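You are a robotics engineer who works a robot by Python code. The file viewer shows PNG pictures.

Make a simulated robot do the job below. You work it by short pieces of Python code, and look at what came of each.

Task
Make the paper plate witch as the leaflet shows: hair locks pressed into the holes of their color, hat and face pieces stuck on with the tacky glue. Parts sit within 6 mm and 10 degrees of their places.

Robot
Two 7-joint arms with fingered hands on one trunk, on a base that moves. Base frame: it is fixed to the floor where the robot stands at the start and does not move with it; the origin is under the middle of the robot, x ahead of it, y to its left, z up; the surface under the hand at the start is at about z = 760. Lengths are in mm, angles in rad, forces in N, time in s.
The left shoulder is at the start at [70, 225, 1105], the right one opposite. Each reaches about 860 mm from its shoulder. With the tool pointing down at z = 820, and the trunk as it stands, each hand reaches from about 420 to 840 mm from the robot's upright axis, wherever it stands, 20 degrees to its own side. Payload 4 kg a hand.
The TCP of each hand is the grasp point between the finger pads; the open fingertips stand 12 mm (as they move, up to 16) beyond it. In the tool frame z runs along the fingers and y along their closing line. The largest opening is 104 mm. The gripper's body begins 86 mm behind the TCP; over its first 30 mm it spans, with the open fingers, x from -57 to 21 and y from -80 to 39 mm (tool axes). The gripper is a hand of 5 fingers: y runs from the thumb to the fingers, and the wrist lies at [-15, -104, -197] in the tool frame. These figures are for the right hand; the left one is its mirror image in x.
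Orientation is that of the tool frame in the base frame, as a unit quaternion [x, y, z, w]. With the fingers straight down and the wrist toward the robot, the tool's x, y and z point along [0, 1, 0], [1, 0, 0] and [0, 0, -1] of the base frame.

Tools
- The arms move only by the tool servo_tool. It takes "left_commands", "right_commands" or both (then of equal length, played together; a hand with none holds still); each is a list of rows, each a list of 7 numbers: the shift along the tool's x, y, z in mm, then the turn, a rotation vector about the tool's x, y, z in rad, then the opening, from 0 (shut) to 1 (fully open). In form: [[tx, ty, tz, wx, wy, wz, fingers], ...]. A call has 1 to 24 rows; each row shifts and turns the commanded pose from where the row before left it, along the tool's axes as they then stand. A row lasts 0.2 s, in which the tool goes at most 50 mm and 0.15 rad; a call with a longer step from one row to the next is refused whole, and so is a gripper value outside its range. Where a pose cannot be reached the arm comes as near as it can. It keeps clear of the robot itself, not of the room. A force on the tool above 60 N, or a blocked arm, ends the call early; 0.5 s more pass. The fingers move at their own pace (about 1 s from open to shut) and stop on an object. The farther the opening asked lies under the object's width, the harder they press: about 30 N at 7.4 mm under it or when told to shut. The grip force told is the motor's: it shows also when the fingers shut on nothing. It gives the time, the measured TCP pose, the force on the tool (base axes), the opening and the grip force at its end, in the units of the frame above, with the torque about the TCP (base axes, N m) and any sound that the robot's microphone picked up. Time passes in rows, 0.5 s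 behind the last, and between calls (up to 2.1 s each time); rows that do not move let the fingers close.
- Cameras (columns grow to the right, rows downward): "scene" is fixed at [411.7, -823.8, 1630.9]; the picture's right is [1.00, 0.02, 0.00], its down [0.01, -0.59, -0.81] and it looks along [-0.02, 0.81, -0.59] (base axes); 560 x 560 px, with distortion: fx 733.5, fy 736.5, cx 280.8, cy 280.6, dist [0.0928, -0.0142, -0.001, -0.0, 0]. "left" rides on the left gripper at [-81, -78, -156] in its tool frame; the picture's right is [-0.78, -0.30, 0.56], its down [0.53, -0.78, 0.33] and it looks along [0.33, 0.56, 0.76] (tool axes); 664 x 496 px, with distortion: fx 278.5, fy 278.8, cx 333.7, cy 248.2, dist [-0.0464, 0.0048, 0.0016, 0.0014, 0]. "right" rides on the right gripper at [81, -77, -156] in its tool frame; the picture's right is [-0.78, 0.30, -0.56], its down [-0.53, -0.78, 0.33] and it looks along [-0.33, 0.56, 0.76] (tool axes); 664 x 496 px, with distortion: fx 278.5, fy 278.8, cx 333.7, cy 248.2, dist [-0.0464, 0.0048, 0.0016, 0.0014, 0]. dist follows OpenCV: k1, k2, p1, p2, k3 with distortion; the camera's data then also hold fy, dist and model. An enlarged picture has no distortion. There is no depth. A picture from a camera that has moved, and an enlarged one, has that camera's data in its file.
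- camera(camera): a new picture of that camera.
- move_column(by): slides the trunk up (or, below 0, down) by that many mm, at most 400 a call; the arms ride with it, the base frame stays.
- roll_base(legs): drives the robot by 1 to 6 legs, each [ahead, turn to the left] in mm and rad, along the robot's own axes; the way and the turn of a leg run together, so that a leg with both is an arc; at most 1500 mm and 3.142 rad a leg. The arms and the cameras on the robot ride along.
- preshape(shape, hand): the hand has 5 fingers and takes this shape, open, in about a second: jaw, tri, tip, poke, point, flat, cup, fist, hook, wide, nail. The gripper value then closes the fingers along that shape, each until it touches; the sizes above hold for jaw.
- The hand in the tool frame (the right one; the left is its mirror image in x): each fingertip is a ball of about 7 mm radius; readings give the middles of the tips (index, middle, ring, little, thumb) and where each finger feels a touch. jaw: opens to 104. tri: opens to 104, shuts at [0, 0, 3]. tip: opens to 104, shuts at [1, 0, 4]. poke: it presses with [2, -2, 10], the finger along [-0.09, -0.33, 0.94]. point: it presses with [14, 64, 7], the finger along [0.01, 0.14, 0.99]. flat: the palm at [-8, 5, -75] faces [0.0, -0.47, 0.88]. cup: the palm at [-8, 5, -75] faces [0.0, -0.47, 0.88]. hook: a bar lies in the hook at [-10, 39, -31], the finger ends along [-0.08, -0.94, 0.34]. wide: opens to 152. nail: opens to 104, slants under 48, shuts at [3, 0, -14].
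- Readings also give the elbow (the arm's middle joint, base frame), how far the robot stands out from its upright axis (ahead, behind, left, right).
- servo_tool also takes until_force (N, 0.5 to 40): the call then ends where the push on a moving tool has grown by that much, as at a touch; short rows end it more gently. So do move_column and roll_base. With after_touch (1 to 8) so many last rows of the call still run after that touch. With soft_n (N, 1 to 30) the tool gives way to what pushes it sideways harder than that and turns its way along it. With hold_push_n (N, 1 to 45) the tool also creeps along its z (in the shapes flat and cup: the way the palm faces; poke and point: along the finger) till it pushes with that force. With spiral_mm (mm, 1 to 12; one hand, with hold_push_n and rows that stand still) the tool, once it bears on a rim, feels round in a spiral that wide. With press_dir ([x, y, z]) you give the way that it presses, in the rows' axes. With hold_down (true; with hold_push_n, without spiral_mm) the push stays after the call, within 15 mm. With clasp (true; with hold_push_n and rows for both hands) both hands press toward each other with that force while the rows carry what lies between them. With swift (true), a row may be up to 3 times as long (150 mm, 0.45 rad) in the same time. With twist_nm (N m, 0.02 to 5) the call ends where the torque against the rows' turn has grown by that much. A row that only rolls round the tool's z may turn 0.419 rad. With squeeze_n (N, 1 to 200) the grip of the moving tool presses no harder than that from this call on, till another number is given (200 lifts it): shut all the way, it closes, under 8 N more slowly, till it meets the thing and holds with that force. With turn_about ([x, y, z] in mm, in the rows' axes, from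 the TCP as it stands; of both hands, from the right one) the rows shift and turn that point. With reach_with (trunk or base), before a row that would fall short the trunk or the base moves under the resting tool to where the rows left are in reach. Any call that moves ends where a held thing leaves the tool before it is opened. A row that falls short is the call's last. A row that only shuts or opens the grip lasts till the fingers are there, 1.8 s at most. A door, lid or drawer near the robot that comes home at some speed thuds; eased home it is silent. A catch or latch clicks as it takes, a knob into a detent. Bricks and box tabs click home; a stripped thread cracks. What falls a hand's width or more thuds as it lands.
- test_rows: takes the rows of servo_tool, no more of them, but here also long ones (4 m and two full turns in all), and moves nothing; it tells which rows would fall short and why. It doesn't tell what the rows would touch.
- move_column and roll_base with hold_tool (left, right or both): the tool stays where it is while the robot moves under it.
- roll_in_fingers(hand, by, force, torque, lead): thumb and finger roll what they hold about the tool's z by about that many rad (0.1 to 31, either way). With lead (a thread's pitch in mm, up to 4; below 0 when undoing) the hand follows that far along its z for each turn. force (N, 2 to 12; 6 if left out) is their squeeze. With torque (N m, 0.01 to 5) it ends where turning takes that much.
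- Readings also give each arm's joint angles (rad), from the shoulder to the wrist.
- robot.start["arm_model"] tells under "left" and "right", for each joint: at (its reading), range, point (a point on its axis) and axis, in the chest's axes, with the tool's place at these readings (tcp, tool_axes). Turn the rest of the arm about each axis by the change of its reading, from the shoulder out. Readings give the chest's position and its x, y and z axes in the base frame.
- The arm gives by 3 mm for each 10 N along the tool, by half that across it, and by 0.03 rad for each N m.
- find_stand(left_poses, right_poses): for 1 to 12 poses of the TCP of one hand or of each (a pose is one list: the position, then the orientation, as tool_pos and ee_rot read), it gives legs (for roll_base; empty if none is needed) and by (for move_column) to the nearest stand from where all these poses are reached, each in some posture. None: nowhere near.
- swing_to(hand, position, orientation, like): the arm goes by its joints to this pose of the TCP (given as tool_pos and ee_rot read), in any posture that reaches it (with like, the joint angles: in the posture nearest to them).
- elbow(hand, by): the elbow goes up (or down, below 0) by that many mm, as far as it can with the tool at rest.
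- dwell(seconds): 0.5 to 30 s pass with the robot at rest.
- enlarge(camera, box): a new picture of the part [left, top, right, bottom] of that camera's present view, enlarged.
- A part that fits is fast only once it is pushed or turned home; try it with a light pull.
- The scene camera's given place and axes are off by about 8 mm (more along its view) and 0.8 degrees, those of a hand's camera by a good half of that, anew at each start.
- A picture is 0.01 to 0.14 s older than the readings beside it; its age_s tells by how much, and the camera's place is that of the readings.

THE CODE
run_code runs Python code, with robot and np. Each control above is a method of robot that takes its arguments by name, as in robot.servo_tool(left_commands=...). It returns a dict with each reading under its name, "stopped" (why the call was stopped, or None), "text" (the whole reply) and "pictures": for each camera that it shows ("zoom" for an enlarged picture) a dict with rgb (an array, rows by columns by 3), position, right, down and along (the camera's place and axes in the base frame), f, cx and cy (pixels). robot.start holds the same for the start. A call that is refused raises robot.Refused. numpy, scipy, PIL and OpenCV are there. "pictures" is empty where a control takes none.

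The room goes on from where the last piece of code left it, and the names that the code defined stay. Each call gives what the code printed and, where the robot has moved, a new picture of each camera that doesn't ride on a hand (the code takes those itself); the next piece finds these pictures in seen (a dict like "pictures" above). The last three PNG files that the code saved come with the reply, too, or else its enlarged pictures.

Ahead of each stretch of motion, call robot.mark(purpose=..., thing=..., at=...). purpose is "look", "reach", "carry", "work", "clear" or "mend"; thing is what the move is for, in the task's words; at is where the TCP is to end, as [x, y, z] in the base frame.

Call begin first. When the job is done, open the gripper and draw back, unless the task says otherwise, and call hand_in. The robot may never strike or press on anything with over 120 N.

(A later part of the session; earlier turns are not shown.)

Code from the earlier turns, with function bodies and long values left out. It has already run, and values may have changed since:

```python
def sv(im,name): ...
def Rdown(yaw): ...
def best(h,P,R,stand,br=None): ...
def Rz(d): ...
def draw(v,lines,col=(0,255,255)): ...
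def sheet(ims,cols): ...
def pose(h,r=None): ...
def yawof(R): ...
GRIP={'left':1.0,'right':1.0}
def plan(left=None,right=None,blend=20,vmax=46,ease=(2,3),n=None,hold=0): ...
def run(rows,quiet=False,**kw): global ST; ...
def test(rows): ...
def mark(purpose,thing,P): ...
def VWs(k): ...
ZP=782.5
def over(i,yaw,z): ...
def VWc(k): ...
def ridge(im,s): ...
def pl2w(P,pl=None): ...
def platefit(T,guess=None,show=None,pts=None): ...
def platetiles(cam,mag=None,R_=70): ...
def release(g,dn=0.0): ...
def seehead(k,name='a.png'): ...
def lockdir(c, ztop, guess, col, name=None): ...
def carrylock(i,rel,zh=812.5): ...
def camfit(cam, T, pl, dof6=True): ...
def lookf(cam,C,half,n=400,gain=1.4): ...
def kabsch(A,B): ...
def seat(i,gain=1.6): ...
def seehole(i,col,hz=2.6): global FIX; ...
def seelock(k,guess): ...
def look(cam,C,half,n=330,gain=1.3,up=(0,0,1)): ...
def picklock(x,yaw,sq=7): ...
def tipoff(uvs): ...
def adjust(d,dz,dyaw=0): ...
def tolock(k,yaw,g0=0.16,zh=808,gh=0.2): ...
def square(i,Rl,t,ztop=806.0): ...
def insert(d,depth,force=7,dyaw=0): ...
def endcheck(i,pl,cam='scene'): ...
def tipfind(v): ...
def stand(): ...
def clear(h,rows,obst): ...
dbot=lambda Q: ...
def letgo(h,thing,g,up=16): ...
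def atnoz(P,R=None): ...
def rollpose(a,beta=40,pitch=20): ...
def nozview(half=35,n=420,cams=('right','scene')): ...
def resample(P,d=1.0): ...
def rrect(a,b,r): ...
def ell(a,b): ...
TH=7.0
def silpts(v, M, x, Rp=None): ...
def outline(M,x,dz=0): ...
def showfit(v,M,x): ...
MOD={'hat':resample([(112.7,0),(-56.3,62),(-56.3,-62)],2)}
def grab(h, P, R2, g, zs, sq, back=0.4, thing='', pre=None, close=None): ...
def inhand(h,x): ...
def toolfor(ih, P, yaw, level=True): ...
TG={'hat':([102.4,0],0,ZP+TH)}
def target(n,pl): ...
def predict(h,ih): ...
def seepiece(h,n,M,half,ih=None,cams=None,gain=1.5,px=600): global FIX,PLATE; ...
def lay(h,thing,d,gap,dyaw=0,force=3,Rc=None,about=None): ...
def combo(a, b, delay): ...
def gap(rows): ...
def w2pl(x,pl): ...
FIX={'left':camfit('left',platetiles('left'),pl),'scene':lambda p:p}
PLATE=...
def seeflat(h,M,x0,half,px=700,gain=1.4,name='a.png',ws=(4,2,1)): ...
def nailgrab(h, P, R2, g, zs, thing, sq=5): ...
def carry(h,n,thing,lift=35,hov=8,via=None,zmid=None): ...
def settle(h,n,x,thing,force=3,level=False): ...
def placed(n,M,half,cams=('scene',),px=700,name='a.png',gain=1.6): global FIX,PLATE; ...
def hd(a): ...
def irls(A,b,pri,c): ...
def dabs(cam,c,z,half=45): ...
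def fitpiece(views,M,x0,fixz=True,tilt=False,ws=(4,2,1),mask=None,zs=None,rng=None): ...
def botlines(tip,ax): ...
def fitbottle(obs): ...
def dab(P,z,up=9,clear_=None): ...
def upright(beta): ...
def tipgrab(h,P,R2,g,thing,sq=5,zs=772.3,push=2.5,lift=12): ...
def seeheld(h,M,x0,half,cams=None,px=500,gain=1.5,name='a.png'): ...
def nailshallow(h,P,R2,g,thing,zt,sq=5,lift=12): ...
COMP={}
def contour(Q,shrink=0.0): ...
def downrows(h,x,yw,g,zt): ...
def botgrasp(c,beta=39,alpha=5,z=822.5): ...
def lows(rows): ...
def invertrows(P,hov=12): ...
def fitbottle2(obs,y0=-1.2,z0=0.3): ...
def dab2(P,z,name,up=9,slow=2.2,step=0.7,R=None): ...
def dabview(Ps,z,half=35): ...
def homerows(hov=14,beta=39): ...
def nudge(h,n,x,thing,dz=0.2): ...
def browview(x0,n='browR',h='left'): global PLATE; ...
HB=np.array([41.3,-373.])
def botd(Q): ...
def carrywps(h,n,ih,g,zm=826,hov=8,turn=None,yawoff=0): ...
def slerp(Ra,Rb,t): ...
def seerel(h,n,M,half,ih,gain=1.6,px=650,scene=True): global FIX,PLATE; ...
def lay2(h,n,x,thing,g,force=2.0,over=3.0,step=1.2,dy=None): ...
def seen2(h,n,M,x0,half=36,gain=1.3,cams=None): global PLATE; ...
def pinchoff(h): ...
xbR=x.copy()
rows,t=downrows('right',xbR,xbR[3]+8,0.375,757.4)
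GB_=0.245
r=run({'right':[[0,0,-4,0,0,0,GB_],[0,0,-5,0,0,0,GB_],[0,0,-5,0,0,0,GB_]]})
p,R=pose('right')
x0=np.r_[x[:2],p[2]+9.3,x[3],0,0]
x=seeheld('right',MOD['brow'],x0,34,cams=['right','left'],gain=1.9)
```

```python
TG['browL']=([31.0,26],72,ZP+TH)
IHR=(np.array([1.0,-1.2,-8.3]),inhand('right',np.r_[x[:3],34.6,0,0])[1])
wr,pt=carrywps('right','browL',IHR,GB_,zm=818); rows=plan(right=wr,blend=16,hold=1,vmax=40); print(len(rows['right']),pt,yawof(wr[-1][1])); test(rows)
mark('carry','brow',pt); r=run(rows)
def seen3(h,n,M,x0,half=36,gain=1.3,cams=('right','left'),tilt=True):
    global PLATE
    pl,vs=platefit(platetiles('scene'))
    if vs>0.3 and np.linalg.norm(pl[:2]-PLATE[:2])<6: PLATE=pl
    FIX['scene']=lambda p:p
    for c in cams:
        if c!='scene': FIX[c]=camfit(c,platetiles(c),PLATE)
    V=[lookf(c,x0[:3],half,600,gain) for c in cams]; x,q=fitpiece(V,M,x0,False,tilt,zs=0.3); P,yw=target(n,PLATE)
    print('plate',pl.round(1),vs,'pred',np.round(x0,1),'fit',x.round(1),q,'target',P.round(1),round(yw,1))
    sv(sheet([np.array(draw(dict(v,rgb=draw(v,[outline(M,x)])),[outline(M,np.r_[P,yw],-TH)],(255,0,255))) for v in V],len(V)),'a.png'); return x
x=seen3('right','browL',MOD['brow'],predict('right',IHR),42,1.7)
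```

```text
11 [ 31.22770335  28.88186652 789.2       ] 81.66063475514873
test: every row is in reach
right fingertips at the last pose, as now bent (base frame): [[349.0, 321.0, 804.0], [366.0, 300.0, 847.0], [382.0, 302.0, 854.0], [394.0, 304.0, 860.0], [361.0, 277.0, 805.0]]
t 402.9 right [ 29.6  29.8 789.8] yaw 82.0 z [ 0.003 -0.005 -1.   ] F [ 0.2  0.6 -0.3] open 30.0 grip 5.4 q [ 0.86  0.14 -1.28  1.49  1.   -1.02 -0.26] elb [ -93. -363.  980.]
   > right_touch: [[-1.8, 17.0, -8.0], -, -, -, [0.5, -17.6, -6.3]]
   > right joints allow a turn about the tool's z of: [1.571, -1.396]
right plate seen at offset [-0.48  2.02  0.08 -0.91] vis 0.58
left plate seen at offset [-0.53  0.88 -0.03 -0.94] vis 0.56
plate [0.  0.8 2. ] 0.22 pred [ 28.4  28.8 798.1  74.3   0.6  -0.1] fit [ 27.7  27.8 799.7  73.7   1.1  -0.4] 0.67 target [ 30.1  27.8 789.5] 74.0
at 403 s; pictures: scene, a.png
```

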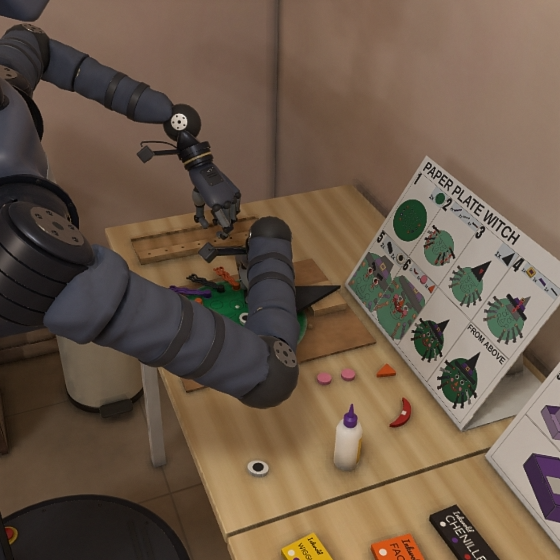

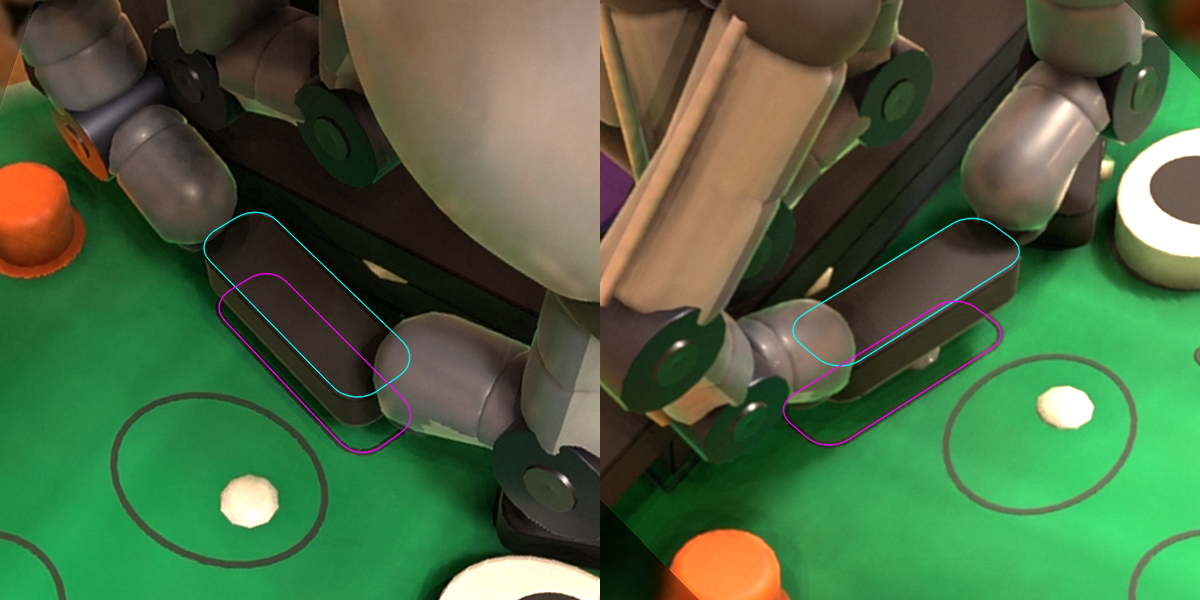

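```python
r=lay2('right','browL',x,'brow',GB_,force=1.6,step=1.0,over=2.5)
P,yw=target('browL',PLATE); x=seen3('right','browL',MOD['brow'],np.r_[P,yw,0,0],40,1.7)
```

```text
STOPPED stopped in row 6 (right hand): the force on the tool changed by as much as was asked; the commanded pose now lies on the row's line, as far along as the tool got
t 404.7 right [ 32.7  29.7 780.3] yaw 81.8 z [ 0.003 -0.005 -1.   ] F [0.3 0.2 0.9] open 30.0 grip 4.6 q [ 0.85  0.14 -1.29  1.46  1.01 -1.   -0.28] elb [ -93. -360.  976.]
   > right_touch: [[-2.1, 16.7, -7.5], -, -, -, [1.0, -17.6, -7.1]]
   > right joints allow a turn about the tool's z of: [1.396, -1.222]
   > stopped in row 6 (right hand): the force on the tool changed by as much as was asked; the commanded pose now lies on the row's line, as far along as the tool got
aim [ 31.9  29.8 779.6]
right plate seen at offset [ 0.82  2.17 -0.15 -0.53] vis 0.56
left plate seen at offset [ 0.04  1.02 -0.14 -1.05] vis 0.54
plate [0.7 0.9 1.8] 0.22 pred [ 30.1  27.8 789.5  74.    0.    0. ] fit [ 28.7  27.5 790.5  74.4  -0.4  -2.4] 0.61 target [ 30.1  27.8 789.5] 74.0
at 405 s; pictures: scene, a.png
```

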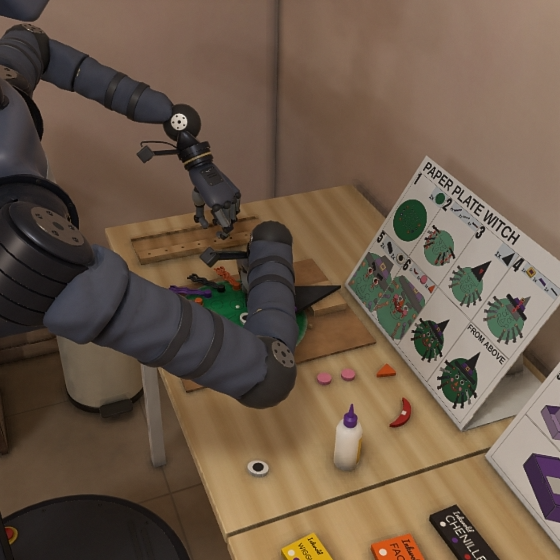

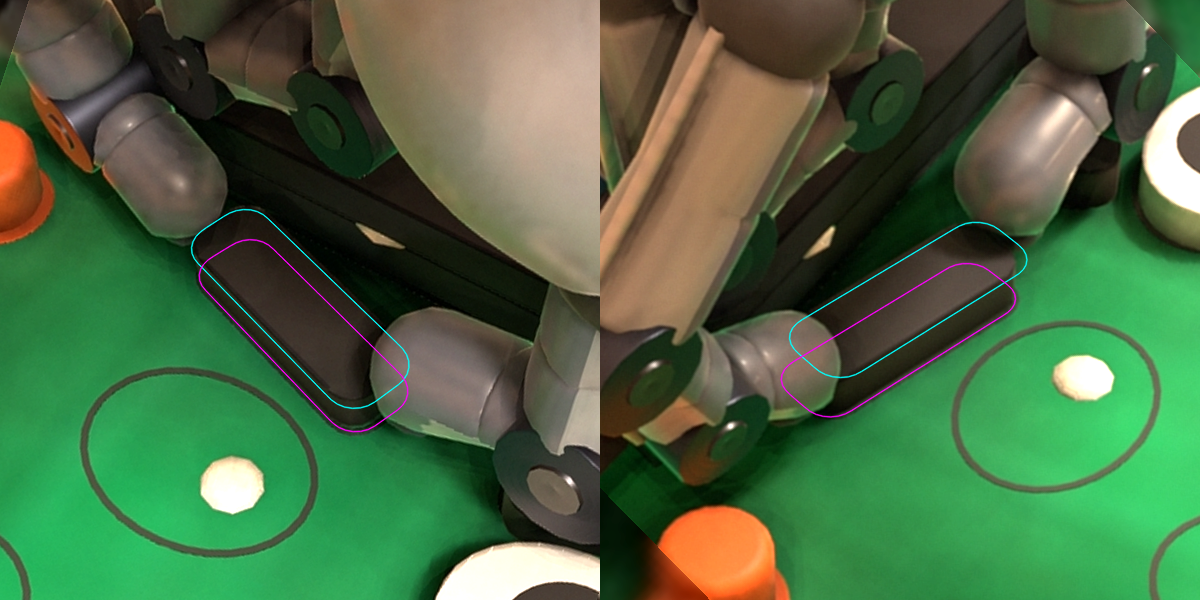

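```python
v=look('scene',[-88,-339,765],28,600,1.3); xeR,q=fitpiece([v],MOD['eye'],np.array([-88,-339,767,-33.]),ws=(4,2,1)); print(xeR.round(1),q)
yawE=xeR[3]+180-4; pr,Rr=pose('right'); tR=np.r_[xeR[:2],779]-Rdown(yawE)@pinchoff('right')
GRIP['right']=0.355
rows=plan(right=[(pr+[0,0,24],Rr,0.355),(pr+[-10,-30,42],Rz(5)@Rr,0.355),(tR+[5,25,36],Rdown(yawE-4),0.345),(tR,Rdown(yawE),0.345)],blend=12,hold=1)
rows['right']=[[0,0,0,0,0,0,0.355]]+rows['right']; print(len(rows['right']),clear('right',rows['right'],botd)); test(rows)
sv(showfit(v,MOD['eye'],xeR),'a.png')
```

```text
[ -88.6 -339.3  767.   -38.7   -0.    -0. ] 0.98
14 [306. 311. 298. 259. 220. 182. 147. 114.  87.  69.  64.  64.  65.  65.]
test: every row is in reach
right fingertips at the last pose, as now bent (base frame): [[373.0, -78.0, 793.0], [401.0, -76.0, 836.0], [408.0, -62.0, 843.0], [413.0, -51.0, 849.0], [417.0, -93.0, 793.0]]
at 405 s; pictures: scene, a.png
```

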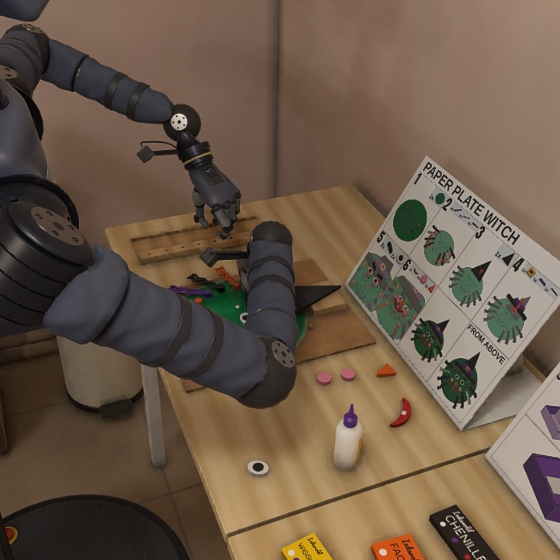

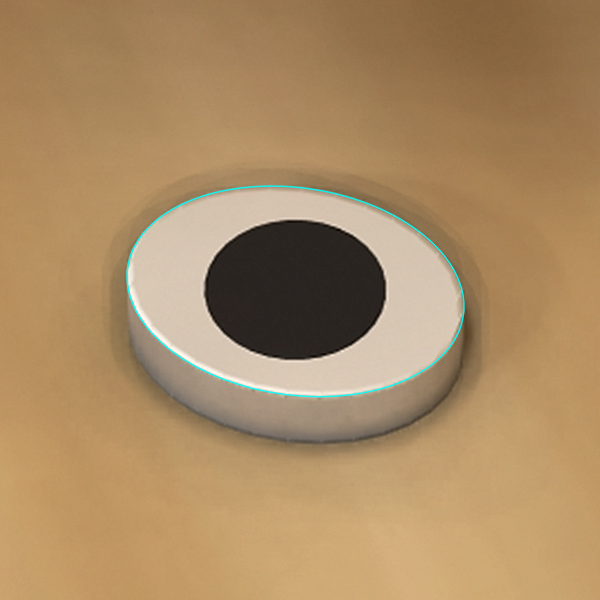

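```python
mark('reach','eye (after letting go of the brow)',tR); r=run(rows)
x=seeflat('right',MOD['eye'],xeR,38,px=600,name='b.png',gain=1.3)
v=look('left',np.r_[pl2w([10,0],PLATE),786],60,700,1.3); sv(v['rgb'],'a.png')
```

```text
t 408.1 right [ -86.6 -339.9  778.3] yaw 137.9 z [-0.009  0.002 -1.   ] F [ 0.1 -1.   0.4] open 35.3 grip 0.0 q [ 0.72  1.02 -1.2   1.86  1.73 -1.4  -1.73] elb [-217. -604. 1055.]
   > right joints allow a turn about the tool's z of: [1.396, -2.618]
piece [ -89.  -338.7  767.   -38.5] 0.91 in tool [ 0.7  2.5 11.3]
at 408 s; pictures: scene, b.png, a.png
```

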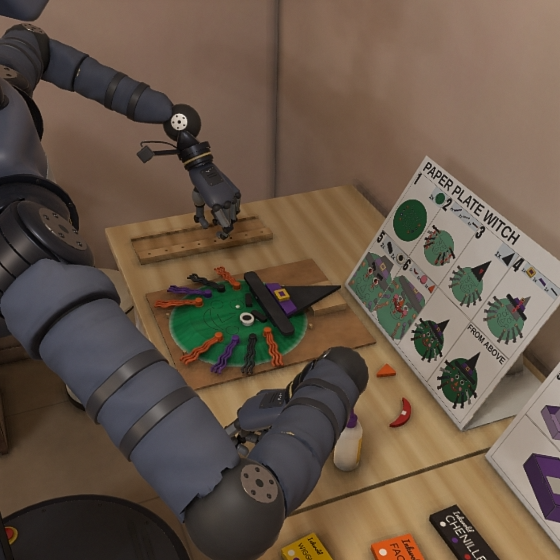

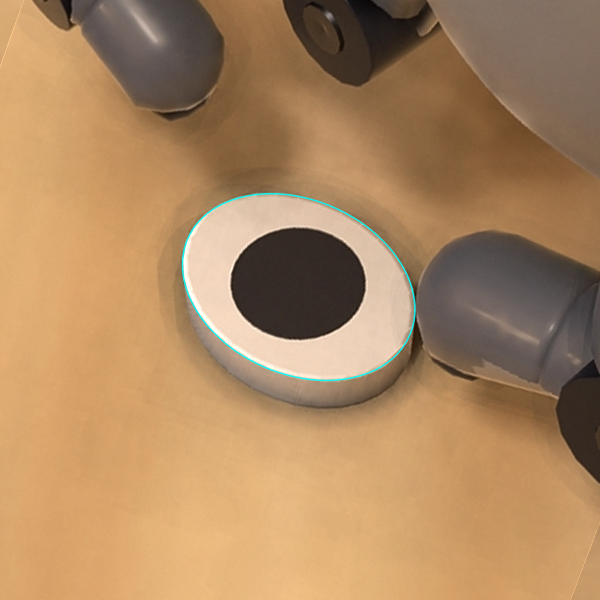

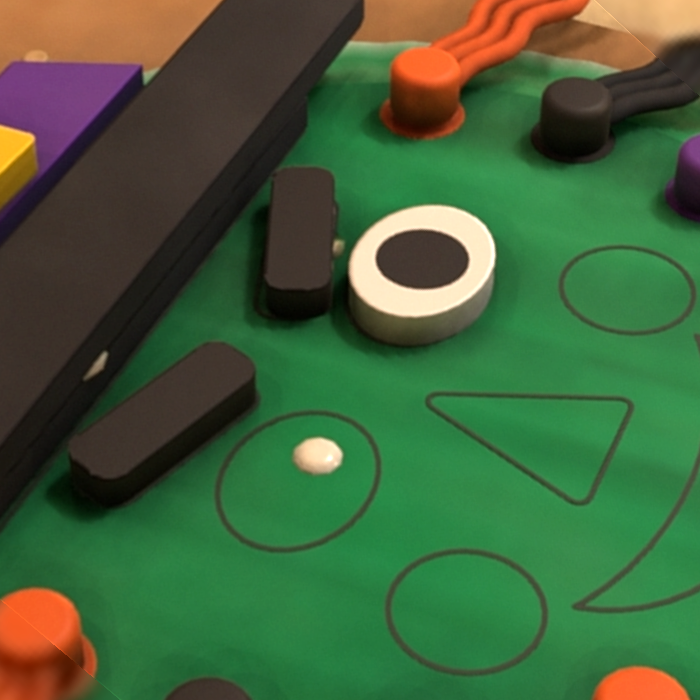

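```python
xeR=x.copy(); rows,t=downrows('right',xeR,xeR[3]+180-3.5,0.35,757.0); mark('reach','eye',t)
r=run({'right':rows},until_force=2.5); print('aim',t.round(1))
x=seeflat('right',MOD['eye'],xeR,36,px=600,name='b.png',gain=1.3)
```

```text
t 409.6 right [ -87.3 -334.   757.9] yaw 137.8 z [ 0.001 -0.004 -1.   ] F [-0.  -1.1 -0.3] open 36.3 grip 0.0 q [ 0.7   0.99 -1.21  1.83  1.69 -1.37 -1.74] elb [-214. -598. 1048.]
   > right joints allow a turn about the tool's z of: [4.014, -2.618]
aim [ -88.2 -337.3  757. ]
piece [ -90.7 -339.8  767.   -39.4] 0.88 in tool [ 6.6 -1.3 -9.1]
at 410 s; pictures: scene, b.png
```

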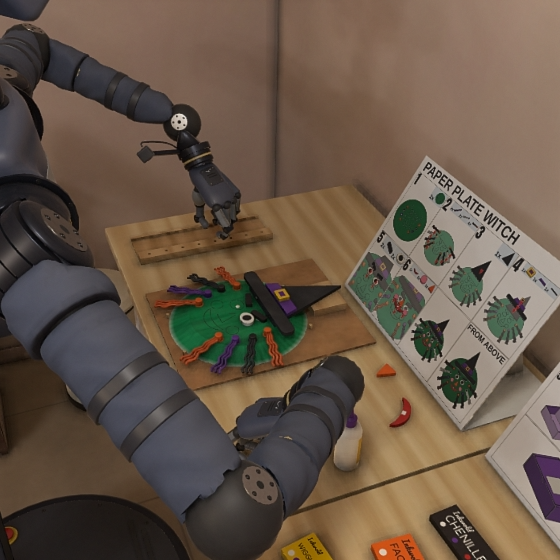

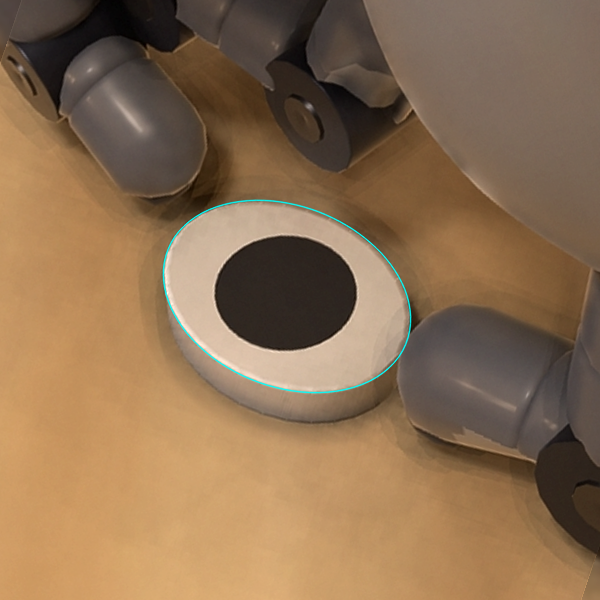

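```python
GE=0.215
r=run({'right':[[2.5,-0.3,0.2,0,0,0,0.35],[2.0,-0.3,0.2,0,0,0,0.35]]},quiet=True)
x=seeflat('right',MOD['eye'],x,36,px=600,name='b.png',gain=1.3); p,R=pose('right'); o=R.T@(x[:3]-p); print(p.round(1))
if abs(o[0]-1.8)<2.0:
    r=run({'right':[[0,0,0,0,0,0,GE]]*2},squeeze_n=5); print(r['right_fingertips'])
    x=seeflat('right',MOD['eye'],x,36,px=600,name='b.png',gain=1.3)
```

```text
piece [ -89.8 -337.7  767.   -38.7] 0.9 in tool [ -1.4   0.2 -11.1]
[ -90.6 -338.8  755.9]
at 410 s; pictures: scene, b.png
```

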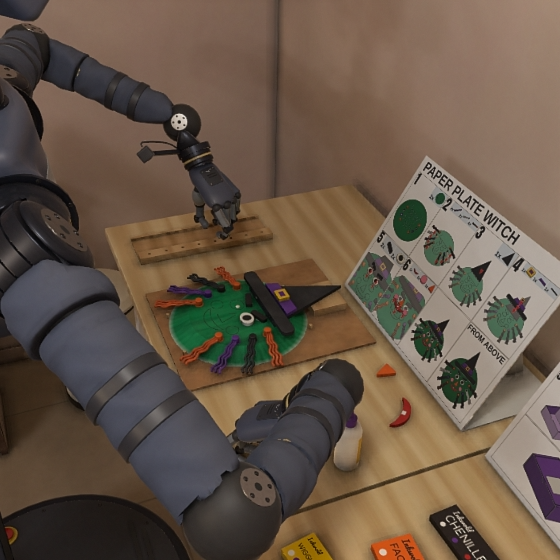

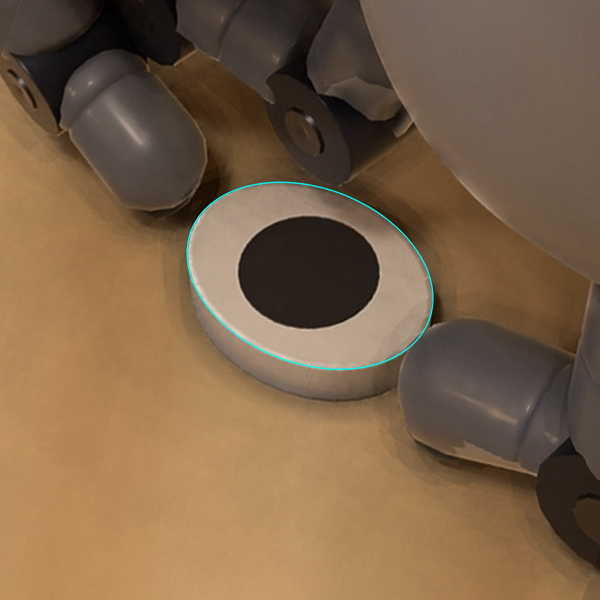

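```python
r=run({'right':[[-2.0,0.3,-0.5,0,0,0,0.35]]},quiet=True)
x=seeflat('right',MOD['eye'],x,36,px=600,name='b.png',gain=1.3); p,R=pose('right'); o=R.T@(x[:3]-p); print(p.round(1))
if abs(o[0]-1.8)<2.8:
    r=run({'right':[[0,0,0,0,0,0,GE]]*2},squeeze_n=5); print(r['right_fingertips'])
    x=seeflat('right',MOD['eye'],x,36,px=600,name='b.png',gain=1.3)
```

```text
piece [ -89.8 -337.6  767.   -38.7] 0.88 in tool [  0.1   1.2 -11.3]
[ -88.9 -338.4  755.7]
t 412.2 right [ -89.1 -338.3  757.6] yaw 137.8 z [ 0.001 -0.004 -1.   ] F [ 0.7 -0.5  1.1] open 26.6 grip 4.9 q [ 0.69  1.   -1.21  1.83  1.69 -1.37 -1.75] elb [-219. -597. 1048.]
   > left_mean force: [0.02, -0.01, 0.04]
   > right_mean force: [-0.08, 0.16, 0.49]
   > right_touch: [[2.2, 15.2, -9.0], -, -, -, [0.3, -15.3, -7.2]]
   > right joints allow a turn about the tool's z of: [1.222, -2.618]
[[2.0, 20.1, -14.6], [-8.3, -4.3, -52.7], [-25.5, -7.1, -60.3], [-35.9, -8.2, -65.4], [2.2, -22.3, -15.8]]
piece [ -89.6 -340.2  767.   -32.8] 0.72 in tool [ 1.8 -1.  -9.4]
at 412 s; pictures: scene, b.png
```

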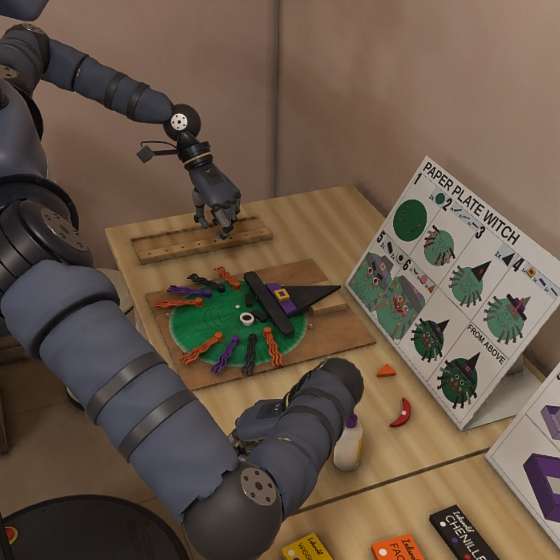

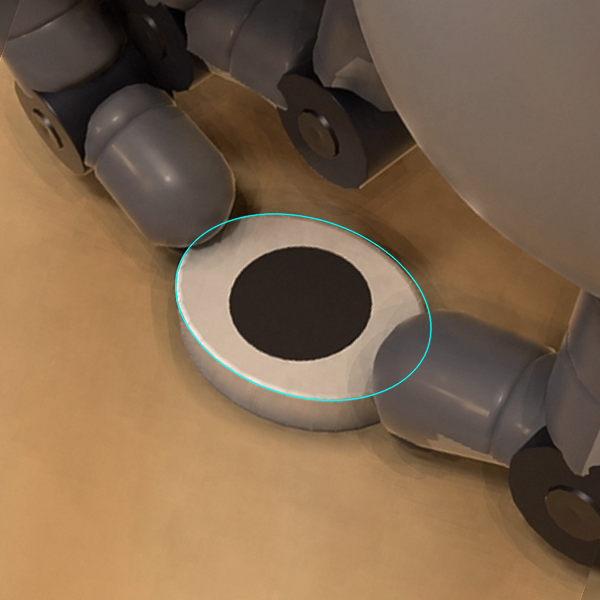

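```python
IHR=(np.array([1.8,-1.0,-9.0]),inhand('right',np.r_[x[:3],x[3]+180,0,0])[1])
wr,pt=carrywps('right','eyeL',IHR,GE,zm=820); p,R=pose('right'); wr=[(p+[0,0,9],R,GE)]+wr
rows=plan(right=wr,blend=16,hold=1,vmax=42,ease=(3,3)); print(len(rows['right']),pt,yawof(wr[-1][1]),np.round(rows['right'][:4],1)); test(rows)
mark('carry','eye',pt); r=run(rows)
x=seen3('right','eyeL',MOD['eye'],predict('right',IHR),42,1.2)
```

```text
15 [  7.89305043  27.77369267 788.5       ] 82.52868240422586 [[  0.   -0.  -11.2  -0.   -0.   -0.    0.2]
 [  0.   -0.1 -22.3  -0.    0.    0.    0.2]
 [-21.7  11.2 -15.9  -0.    0.    0.1   0.2]
 [-33.5  20.1  -1.6  -0.    0.    0.1   0.2]]
test: every row is in reach
right fingertips at the last pose, as now bent (base frame): [[330.0, 309.0, 805.0], [347.0, 289.0, 844.0], [363.0, 290.0, 852.0], [374.0, 292.0, 857.0], [341.0, 269.0, 805.0]]
t 415.4 right [  8.8  30.4 790. ] yaw 82.5 z [ 0.004  0.007 -1.   ] F [-0.4 -0.3 -0.8] open 26.1 grip 5.2 q [ 0.81  0.16 -1.27  1.57  0.95 -1.04 -0.23] elb [-106. -369.  964.]
   > right_touch: [[3.1, 16.3, -7.3], -, -, -, [0.5, -16.4, -7.0]]
   > right joints allow a turn about the tool's z of: [1.396, -1.571]
right plate seen at offset [ 0.32  1.05 -0.24 -1.46] vis 0.48
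left plate seen at offset [ 0.18  1.29 -0.3  -1.09] vis 0.48
plate [0.8 1.  1.7] 0.28 pred [  6.9  29.6 799.   92.   -0.6  -0.4] fit [  4.9  28.8 800.9  89.4   2.6  -2. ] 0.84 target [  6.   27.  789.5] 92.0
at 415 s; pictures: scene, a.png
```

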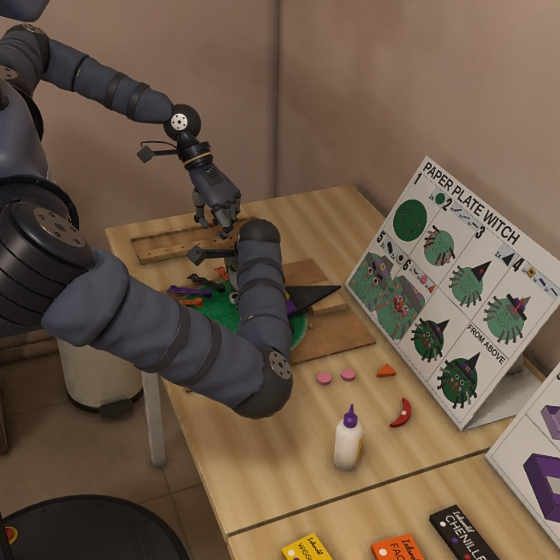

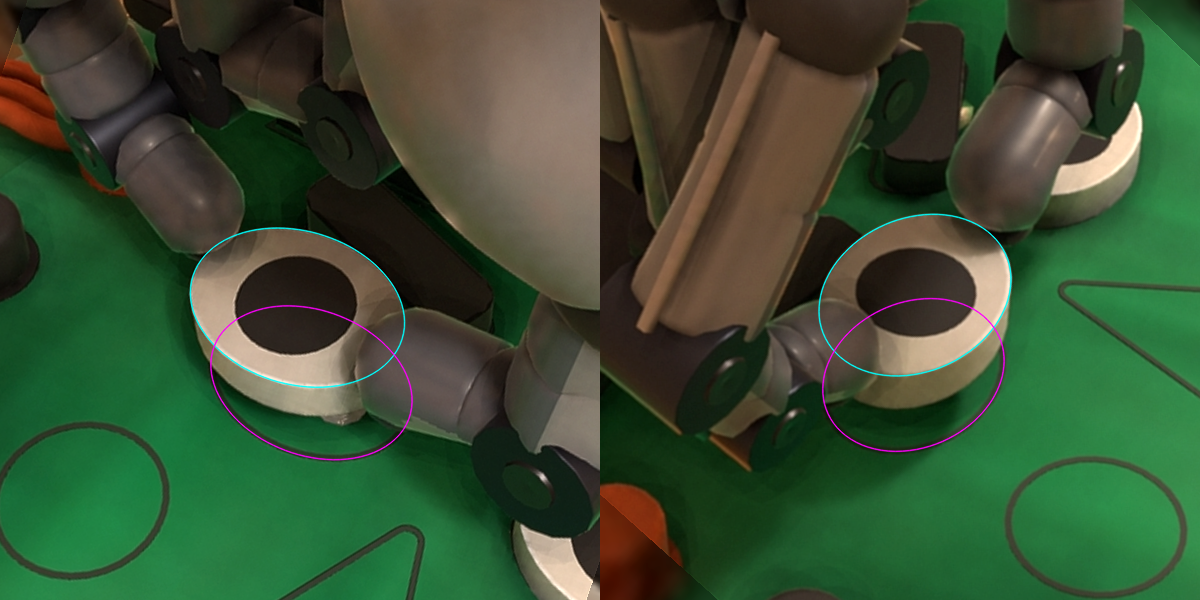

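```python
r=lay2('right','eyeL',x,'eye',GE,force=1.6,step=1.0,over=3.5)
P,yw=target('eyeL',PLATE); x=seen3('right','eyeL',MOD['eye'],np.r_[P,yw,0,0],40,1.2)
```

```text
STOPPED stopped in row 6 (right hand): the force on the tool changed by as much as was asked; the commanded pose now lies on the row's line, as far along as the tool got
t 417.1 right [  9.5  26.7 780.2] yaw 84.8 z [ 0.002  0.01  -1.   ] F [0.3 1.5 0.7] open 26.1 grip 4.9 q [ 0.82  0.17 -1.29  1.53  1.   -1.   -0.3 ] elb [-103. -366.  968.]
   > right_touch: [[2.4, 16.1, -7.5], -, -, -, [0.7, -16.4, -6.7]]
   > right joints allow a turn about the tool's z of: [1.396, -1.396]
   > stopped in row 6 (right hand): the force on the tool changed by as much as was asked; the commanded pose now lies on the row's line, as far along as the tool got
aim [  9.9  28.7 778.6]
right plate seen at offset [ 0.54  1.15 -0.06 -1.21] vis 0.47
left plate seen at offset [-0.07  0.43 -0.28 -1.24] vis 0.45
plate [0.4 0.5 1.8] 0.28 pred [  6.   27.  789.5  92.    0.    0. ] fit [  6.7  26.  790.   93.    1.9  -0.8] 0.76 target [  6.   27.  789.5] 92.0
at 417 s; pictures: scene, a.png
```

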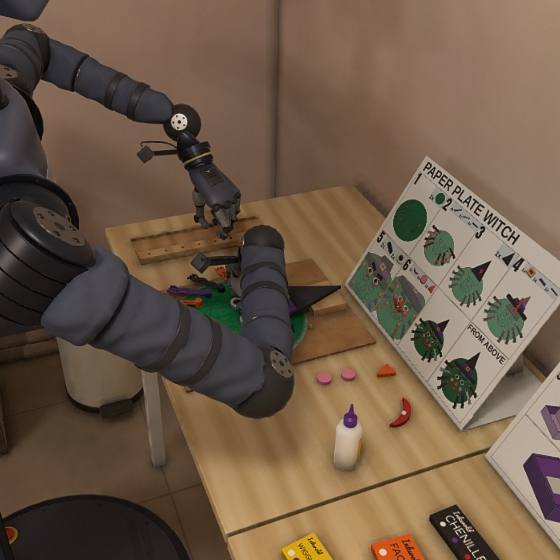

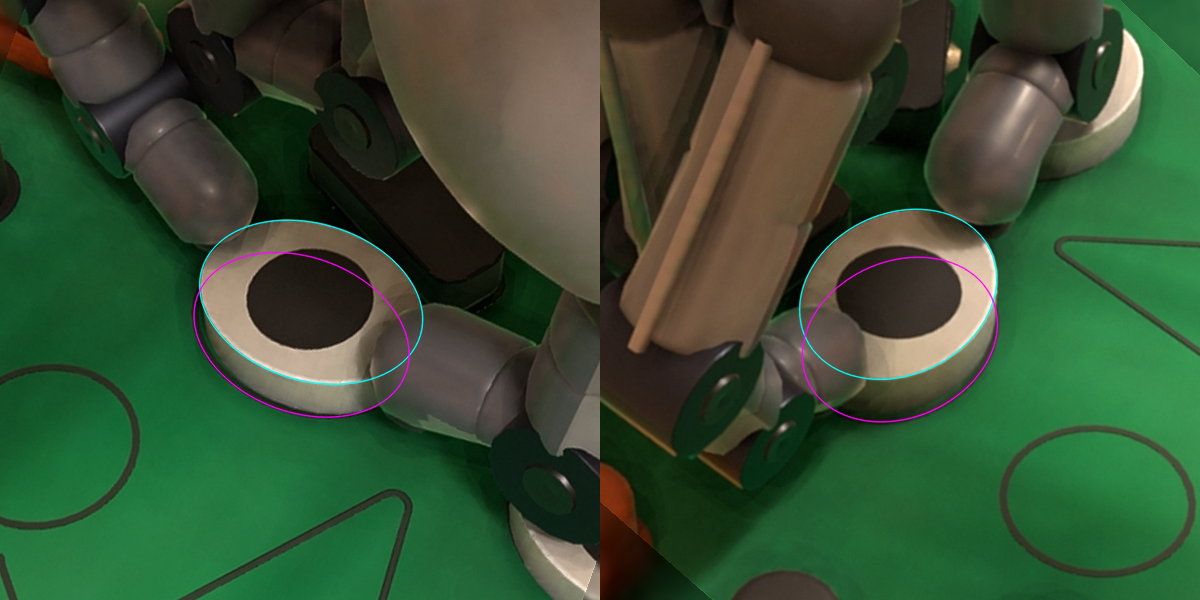

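```python
LOOSE={}; ims=[]
for nm,M,x0 in [('cheekA',MOD['cheek'],[85,-199,767,0]),('cheekB',MOD['cheek'],[128,-204,767,0]),('nose',MOD['nose'],[194,-221,767,-172]),('mouth',MOD['mouth'],[171,-321,767,133])]:
    v=look('scene',np.array(x0[:3])-[0,0,2],28 if nm!='mouth' else 42,450,1.3); xx,q=fitpiece([v],M,np.array(x0,float),ws=(5,2,1)); LOOSE[nm]=xx; print(nm,xx.round(1),q); ims.append(showfit(v,M,xx))
sv(sheet(ims,4),'a.png'); st=stand(); print(st)
for h,P_,y in [('left',(85,-199,757),25),('left',(85,-199,757),0),('left',(128,-204,757),-25),('left',(171,-321,757),-47),('left',(-59,0,780),-178),('left',(-28,41,780),25),('left',(-28,-41,780),-25),('right',(194,-221,757),-60),('right',(-33,0,780),113),('right',(171,-321,757),-47),('right',(-59,0,780),182)]:
    print(h,P_,y,best(h,np.array(P_,float),Rdown(y),st,br=[0]))
```

```text
cheekA [  85.7 -199.4  767.    -7.8    0.    -0. ] 1.0
cheekB [ 128.7 -205.   767.    -2.     0.    -0. ] 1.0
nose [ 194.8 -220.7  767.  -171.     0.    -0. ] 0.63
mouth [ 171.5 -321.8  767.   130.4    0.    -0. ] 0.73
(np.float64(-415.1528112493319), np.float64(-106.45559314463792), np.float64(-0.08347219775109949), np.float64(1190.9))
left (85, -199, 757) 25 (np.float64(0.32), 0, 65, array([ 0.95, -0.08, -1.57,  1.3 ,  0.34, -1.65,  1.86]), array([ 336.,  178., -191.]))
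left (85, -199, 757) 0 (np.float64(0.46), 0, 65, array([ 0.93,  0.06, -1.55,  1.46,  0.28, -1.41,  1.5 ]), array([ 334.,  225., -198.]))
left (128, -204, 757) -25 (np.float64(0.53), 0, 75, array([ 1.04,  0.13, -1.6 ,  1.36,  0.5 , -1.  ,  1.08]), array([ 355.,  246., -167.]))
left (171, -321, 757) -47 (np.float64(0.09), 0, 75, array([ 1.1 , -0.31, -1.59,  0.6 ,  1.05, -0.64,  0.24]), array([ 344.,  105., -140.]))
left (-59, 0, 780) -178 (np.float64(0.63), 0, 100, array([ 1.33,  0.47, -1.92,  1.65,  1.93, -1.37, -2.03]), array([362., 358., -79.]))
left (-28, 41, 780) 25 (np.float64(0.3), 0, -10, array([-0.25, -0.05, -0.36,  2.21, -0.55, -1.49,  0.65]), array([   8.,  202., -324.]))
left (-28, -41, 780) -25 (np.float64(0.32), 0, -5, array([-0.19,  0.  , -0.37,  2.19, -0.01, -1.37, -0.1 ]), array([  26.,  218., -327.]))
right (194, -221, 757) -60 (np.float64(0.54), 0, 105, array([ 1.33,  0.14, -1.98,  1.11,  0.98, -1.44,  2.26]), array([ 387., -254.,  -87.]))
right (-33, 0, 780) 113 (np.float64(0.62), 0, 75, array([ 1.06,  0.22, -1.59,  1.53,  1.52, -0.93, -0.8 ]), array([ 354., -278., -161.]))
right (171, -321, 757) -47 (np.float64(0.64), 0, 100, array([ 1.27,  0.53, -1.87,  1.48,  0.7 , -1.37,  2.08]), array([ 349., -376.,  -94.]))
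right (-59, 0, 780) 182 (np.float64(0.26), 0, 70, array([ 1.06, -0.14, -1.55,  1.1 ,  1.68, -1.65, -1.93]), array([ 353., -160., -159.]))
at 417 s; pictures: a.png
```

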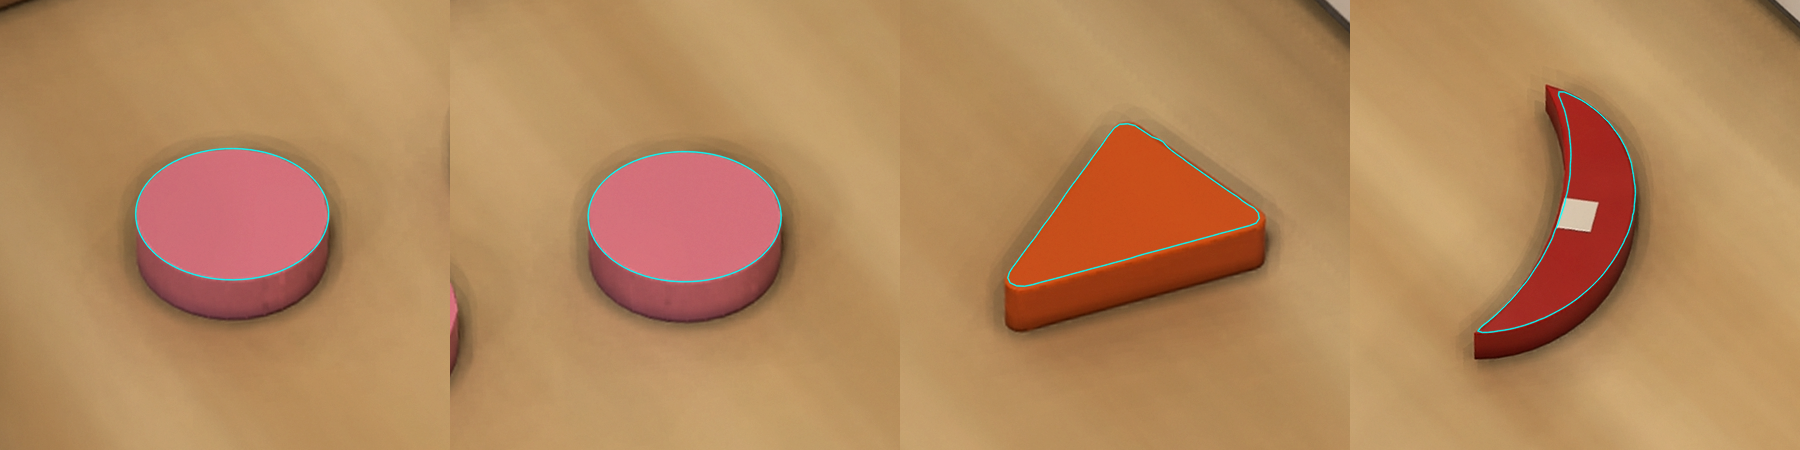

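```python
from scipy.spatial import ConvexHull
Mn,cn=contour(COMP[6],-0.35); Mn=resample(Mn[ConvexHull(Mn).vertices]); MOD['nose']=Mn
MOD['mouth'],cm=contour(COMP[9],-0.35); TG['nose']=([cn[0],0],0,ZP+TH); TG['mouth']=([cm[0],0],0,ZP+TH); print(cn,cm)
for nm in ('nose','mouth'):
    v=look('scene',LOOSE[nm][:3]-[0,0,2],28 if nm!='mouth' else 42,600,1.3); LOOSE[nm],q=fitpiece([v],MOD[nm],LOOSE[nm][:4],ws=(2,1)); print(nm,LOOSE[nm].round(1),q)
v=look('scene',np.r_[HB,870],25,600,1.3); 
sv(draw(v,botlines(np.r_[HB,881.5],np.array([0.001,0,1.]))[:4]),'a.png')
pg,Rg=botgrasp(HB); pre=pg-60*Rg[:,2]
pr,Rr=pose('right'); pl,Rl=pose('left'); GRIP['right']=0.335
yA=12; tL=np.r_[LOOSE['cheekA'][:2],779]-Rdown(yA)@pinchoff('left')
wr=[(pr+[0,0,24],Rr,0.335),(pr+[-15,-50,50],Rr,0.335),(np.array([-55,-345,850.]),slerp(Rr,Rg,0.8),0.335),(pre+[-6,0,6],Rg,0.335),(pre,Rg,0.335)]
wl=[(np.array([35,120,850.]),Rdown(-35),0.28),(tL+[-5,25,50],Rdown(yA),0.27),(tL,Rdown(yA),0.27)]
rows=plan(left=wl,right=wr,blend=14,hold=1)
rows['right']=[[0,0,0,0,0,0,0.335]]+rows['right']; rows['left']=[[0,0,0,0,0,0,0.3]]+rows['left']
print(len(rows['left']),gap(rows)); print(clear('right',rows['right'],botd)); print(clear('right',rows['right'],lambda Q:Q[:,2]-760)); test(rows)
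```

```text
[-26.00829387   0.1184456 ] [-55.76743011   0.12966093]
nose [ 194.7 -221.   767.  -171.    -0.     0. ] 1.0
mouth [ 171.9 -320.9  767.   132.5   -0.    -0. ] 0.91
25 [ 63.  61.  78. 104. 121. 140. 160. 181. 203. 216. 223. 230. 235. 227.
 220. 214. 208. 204. 201. 194. 183. 166. 154. 149. 149.]
[301. 306. 291. 260. 226. 195. 170. 152. 142. 133. 109.  90.  78.  57.
  33.  28.  21.  20.  24.  24.  37.  51.  63.  63.  63.]
[17. 34. 55. 66. 62. 59. 56. 53. 52. 51. 50. 51. 52. 53. 56. 59. 63. 68.
 70. 60. 49. 40. 34. 27. 27.]
test: every row is in reach
left fingertips at the last pose, as now bent (base frame): [[517.0, 126.0, 793.0], [488.0, 119.0, 826.0], [477.0, 130.0, 834.0], [469.0, 139.0, 840.0], [479.0, 99.0, 794.0]]
right fingertips at the last pose, as now bent (base frame): [[512.0, -143.0, 835.0], [471.0, -171.0, 826.0], [465.0, -177.0, 811.0], [461.0, -182.0, 800.0], [475.0, -124.0, 834.0]]
at 417 s; pictures: scene, a.png
```

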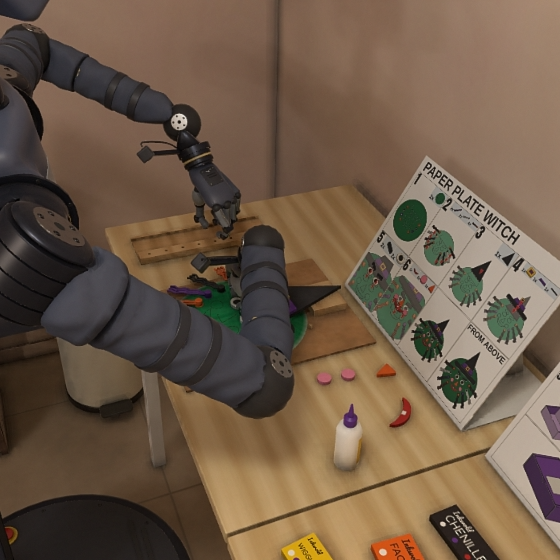

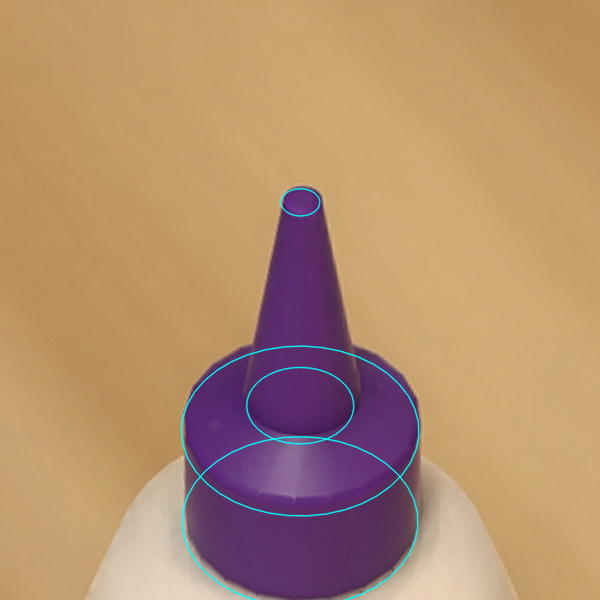

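```python
def pad(rows,n,pre=0,g0=None):
    g0=rows[0][6] if g0 is None else g0
    rows=[[0,0,0,0,0,0,g0]]*pre+list(rows); return rows+[[0,0,0,0,0,0,rows[-1][6]]]*(n-len(rows))
wr=[(pr+[0,0,24],Rr,0.335),(pr+[-18,-50,48],Rr,0.335),(np.array([-62,-350,848.]),slerp(Rr,Rg,0.85),0.335),(pre,Rg,0.335)]
rr=plan(right=wr,blend=16,vmax=48,ease=(2,2.5))['right']; rl=plan(left=wl,blend=16,vmax=42)['left']; n=max(len(rr)+1,len(rl)+6)
rows={'right':pad(rr,n,1,0.335),'left':pad(rl,n,n-len(rl),0.3)}
print(len(rr),len(rl),n,gap(rows)); print(clear('right',rows['right'],botd)); test(rows)
if n<=25 and gap(rows).min()>55:
    mark('reach','tacky glue (right hand, after letting go of the eye); cheek (left hand)',pre); r=run(rows)
    x=seeflat('left',MOD['cheek'],LOOSE['cheekA'],36,px=600,name='b.png',gain=1.3)
```

```text
22 16 23 [ 63.  65.  83. 112. 132. 154. 177. 199. 219. 240. 261. 284. 303. 302.
 293. 270. 247. 226. 209. 196. 178. 158. 149.]
[301. 306. 290. 256. 223. 193. 169. 152. 144. 133. 110.  94.  85.  58.
  38.  36.  29.  27.  34.  31.  42.  58.  63.]
test: every row is in reach
left fingertips at the last pose, as now bent (base frame): [[517.0, 126.0, 793.0], [489.0, 119.0, 826.0], [477.0, 130.0, 834.0], [470.0, 139.0, 840.0], [479.0, 99.0, 794.0]]
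right fingertips at the last pose, as now bent (base frame): [[512.0, -143.0, 835.0], [471.0, -171.0, 827.0], [465.0, -177.0, 811.0], [461.0, -182.0, 800.0], [475.0, -124.0, 835.0]]
t 422.9 right [  -3.6 -415.9  830.2] yaw -50.9 z [ 0.774  0.627 -0.09 ] F [ 0.2 -1.2 -0.3] open 35.0 grip 0.1 q [-0.05  1.21 -1.11  1.92  1.73  1.1   0.77] elb [-342. -634. 1056.]
t 422.9 left [  86.9 -196.9  779.1] yaw 12.0 z [-0.001  0.002 -1.   ] F [-0.1  0.2  0.6] open 30.1 grip 0.0 q [ 0.98  0.01 -1.56  1.45  0.35 -1.58  1.68] elb [ -72.  101. 1007.]
   > left joints allow a turn about the tool's z of: [1.396, -0.698]
   > right joints allow a turn about the tool's z of: [3.491, -6.283]
piece [  86.1 -199.8  767.   -12.8] 0.87 in tool [-2.7 -1.4 12.1]
at 423 s; pictures: scene, b.png
```

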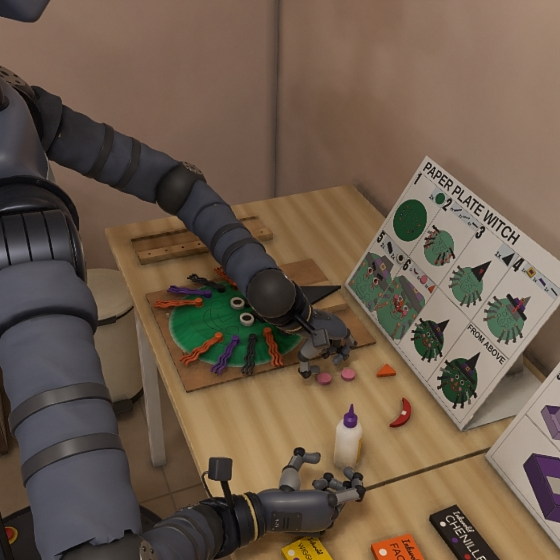

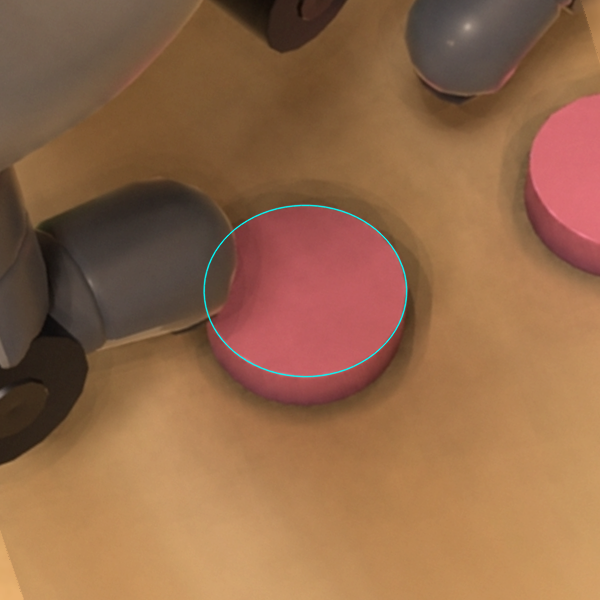

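```python
mark('reach','tacky glue',pg); r=robot.preshape(shape='jaw',hand='right'); ST=r; GRIP['right']=1.0
xc=x.copy(); rl,t=downrows('left',xc,12,0.275,757.0)
pg,Rg=botgrasp(HB+[0.5,-0.5]); pg=pg+Rg@np.array([0,-1.5,0.8])
rr=plan(right=[(pg-25*Rg[:,2],Rg,0.8),(pg,Rg,0.66)],blend=5,vmax=18,ease=(1,2))['right']; n=max(len(rl),len(rr)+1)
rows={'left':pad(rl,n),'right':pad(rr,n)}; print(n); mark('reach','tacky glue (right hand); cheek (left hand)',pg)
r=run(rows); print('aim',t.round(1),pg.round(1))
x=seeflat('left',MOD['cheek'],xc,36,px=600,name='b.png',gain=1.3)
p,R=pose('right'); print('bottle in tool',R.T@(np.r_[HB,p[2]-5]-p))
V=[look(c,np.r_[HB,835],70,600,1.4) for c in ('scene','right')]
sv(sheet([draw(v,botlines(np.r_[HB,881.5],np.array([0.001,0,1.]))) for v in V],2),'a.png')
```

```text
6
t 425.7 left [  86.5 -197.2  757.8] yaw 12.0 z [-0.003  0.003 -1.   ] F [-0.2  0.1  0.7] open 30.1 grip 0.1 q [ 0.96  0.   -1.59  1.4   0.32 -1.53  1.7 ] elb [ -75.   95. 1001.]
t 425.7 right [  43.9 -374.5  822.5] yaw -51.0 z [ 0.774  0.627 -0.088] F [-0.2  0.6 -0.7] open 66.6 grip 0.1 q [ 0.05  1.06 -1.08  1.87  1.81  1.    0.63] elb [-330. -614. 1018.]
   > left joints allow a turn about the tool's z of: [1.396, -0.698]
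   > right joints allow a turn about the tool's z of: [1.222, -4.363]
aim [  86.3 -197.8  757. ] [  42.1 -375.6  822.6]
piece [  85.1 -199.4  767.   -19.9] 0.88 in tool [-1.8 -1.8 -9.2]
bottle in tool [-5.0760348  -2.80763171 -0.58133385]
at 426 s; pictures: scene, b.png, a.png
```

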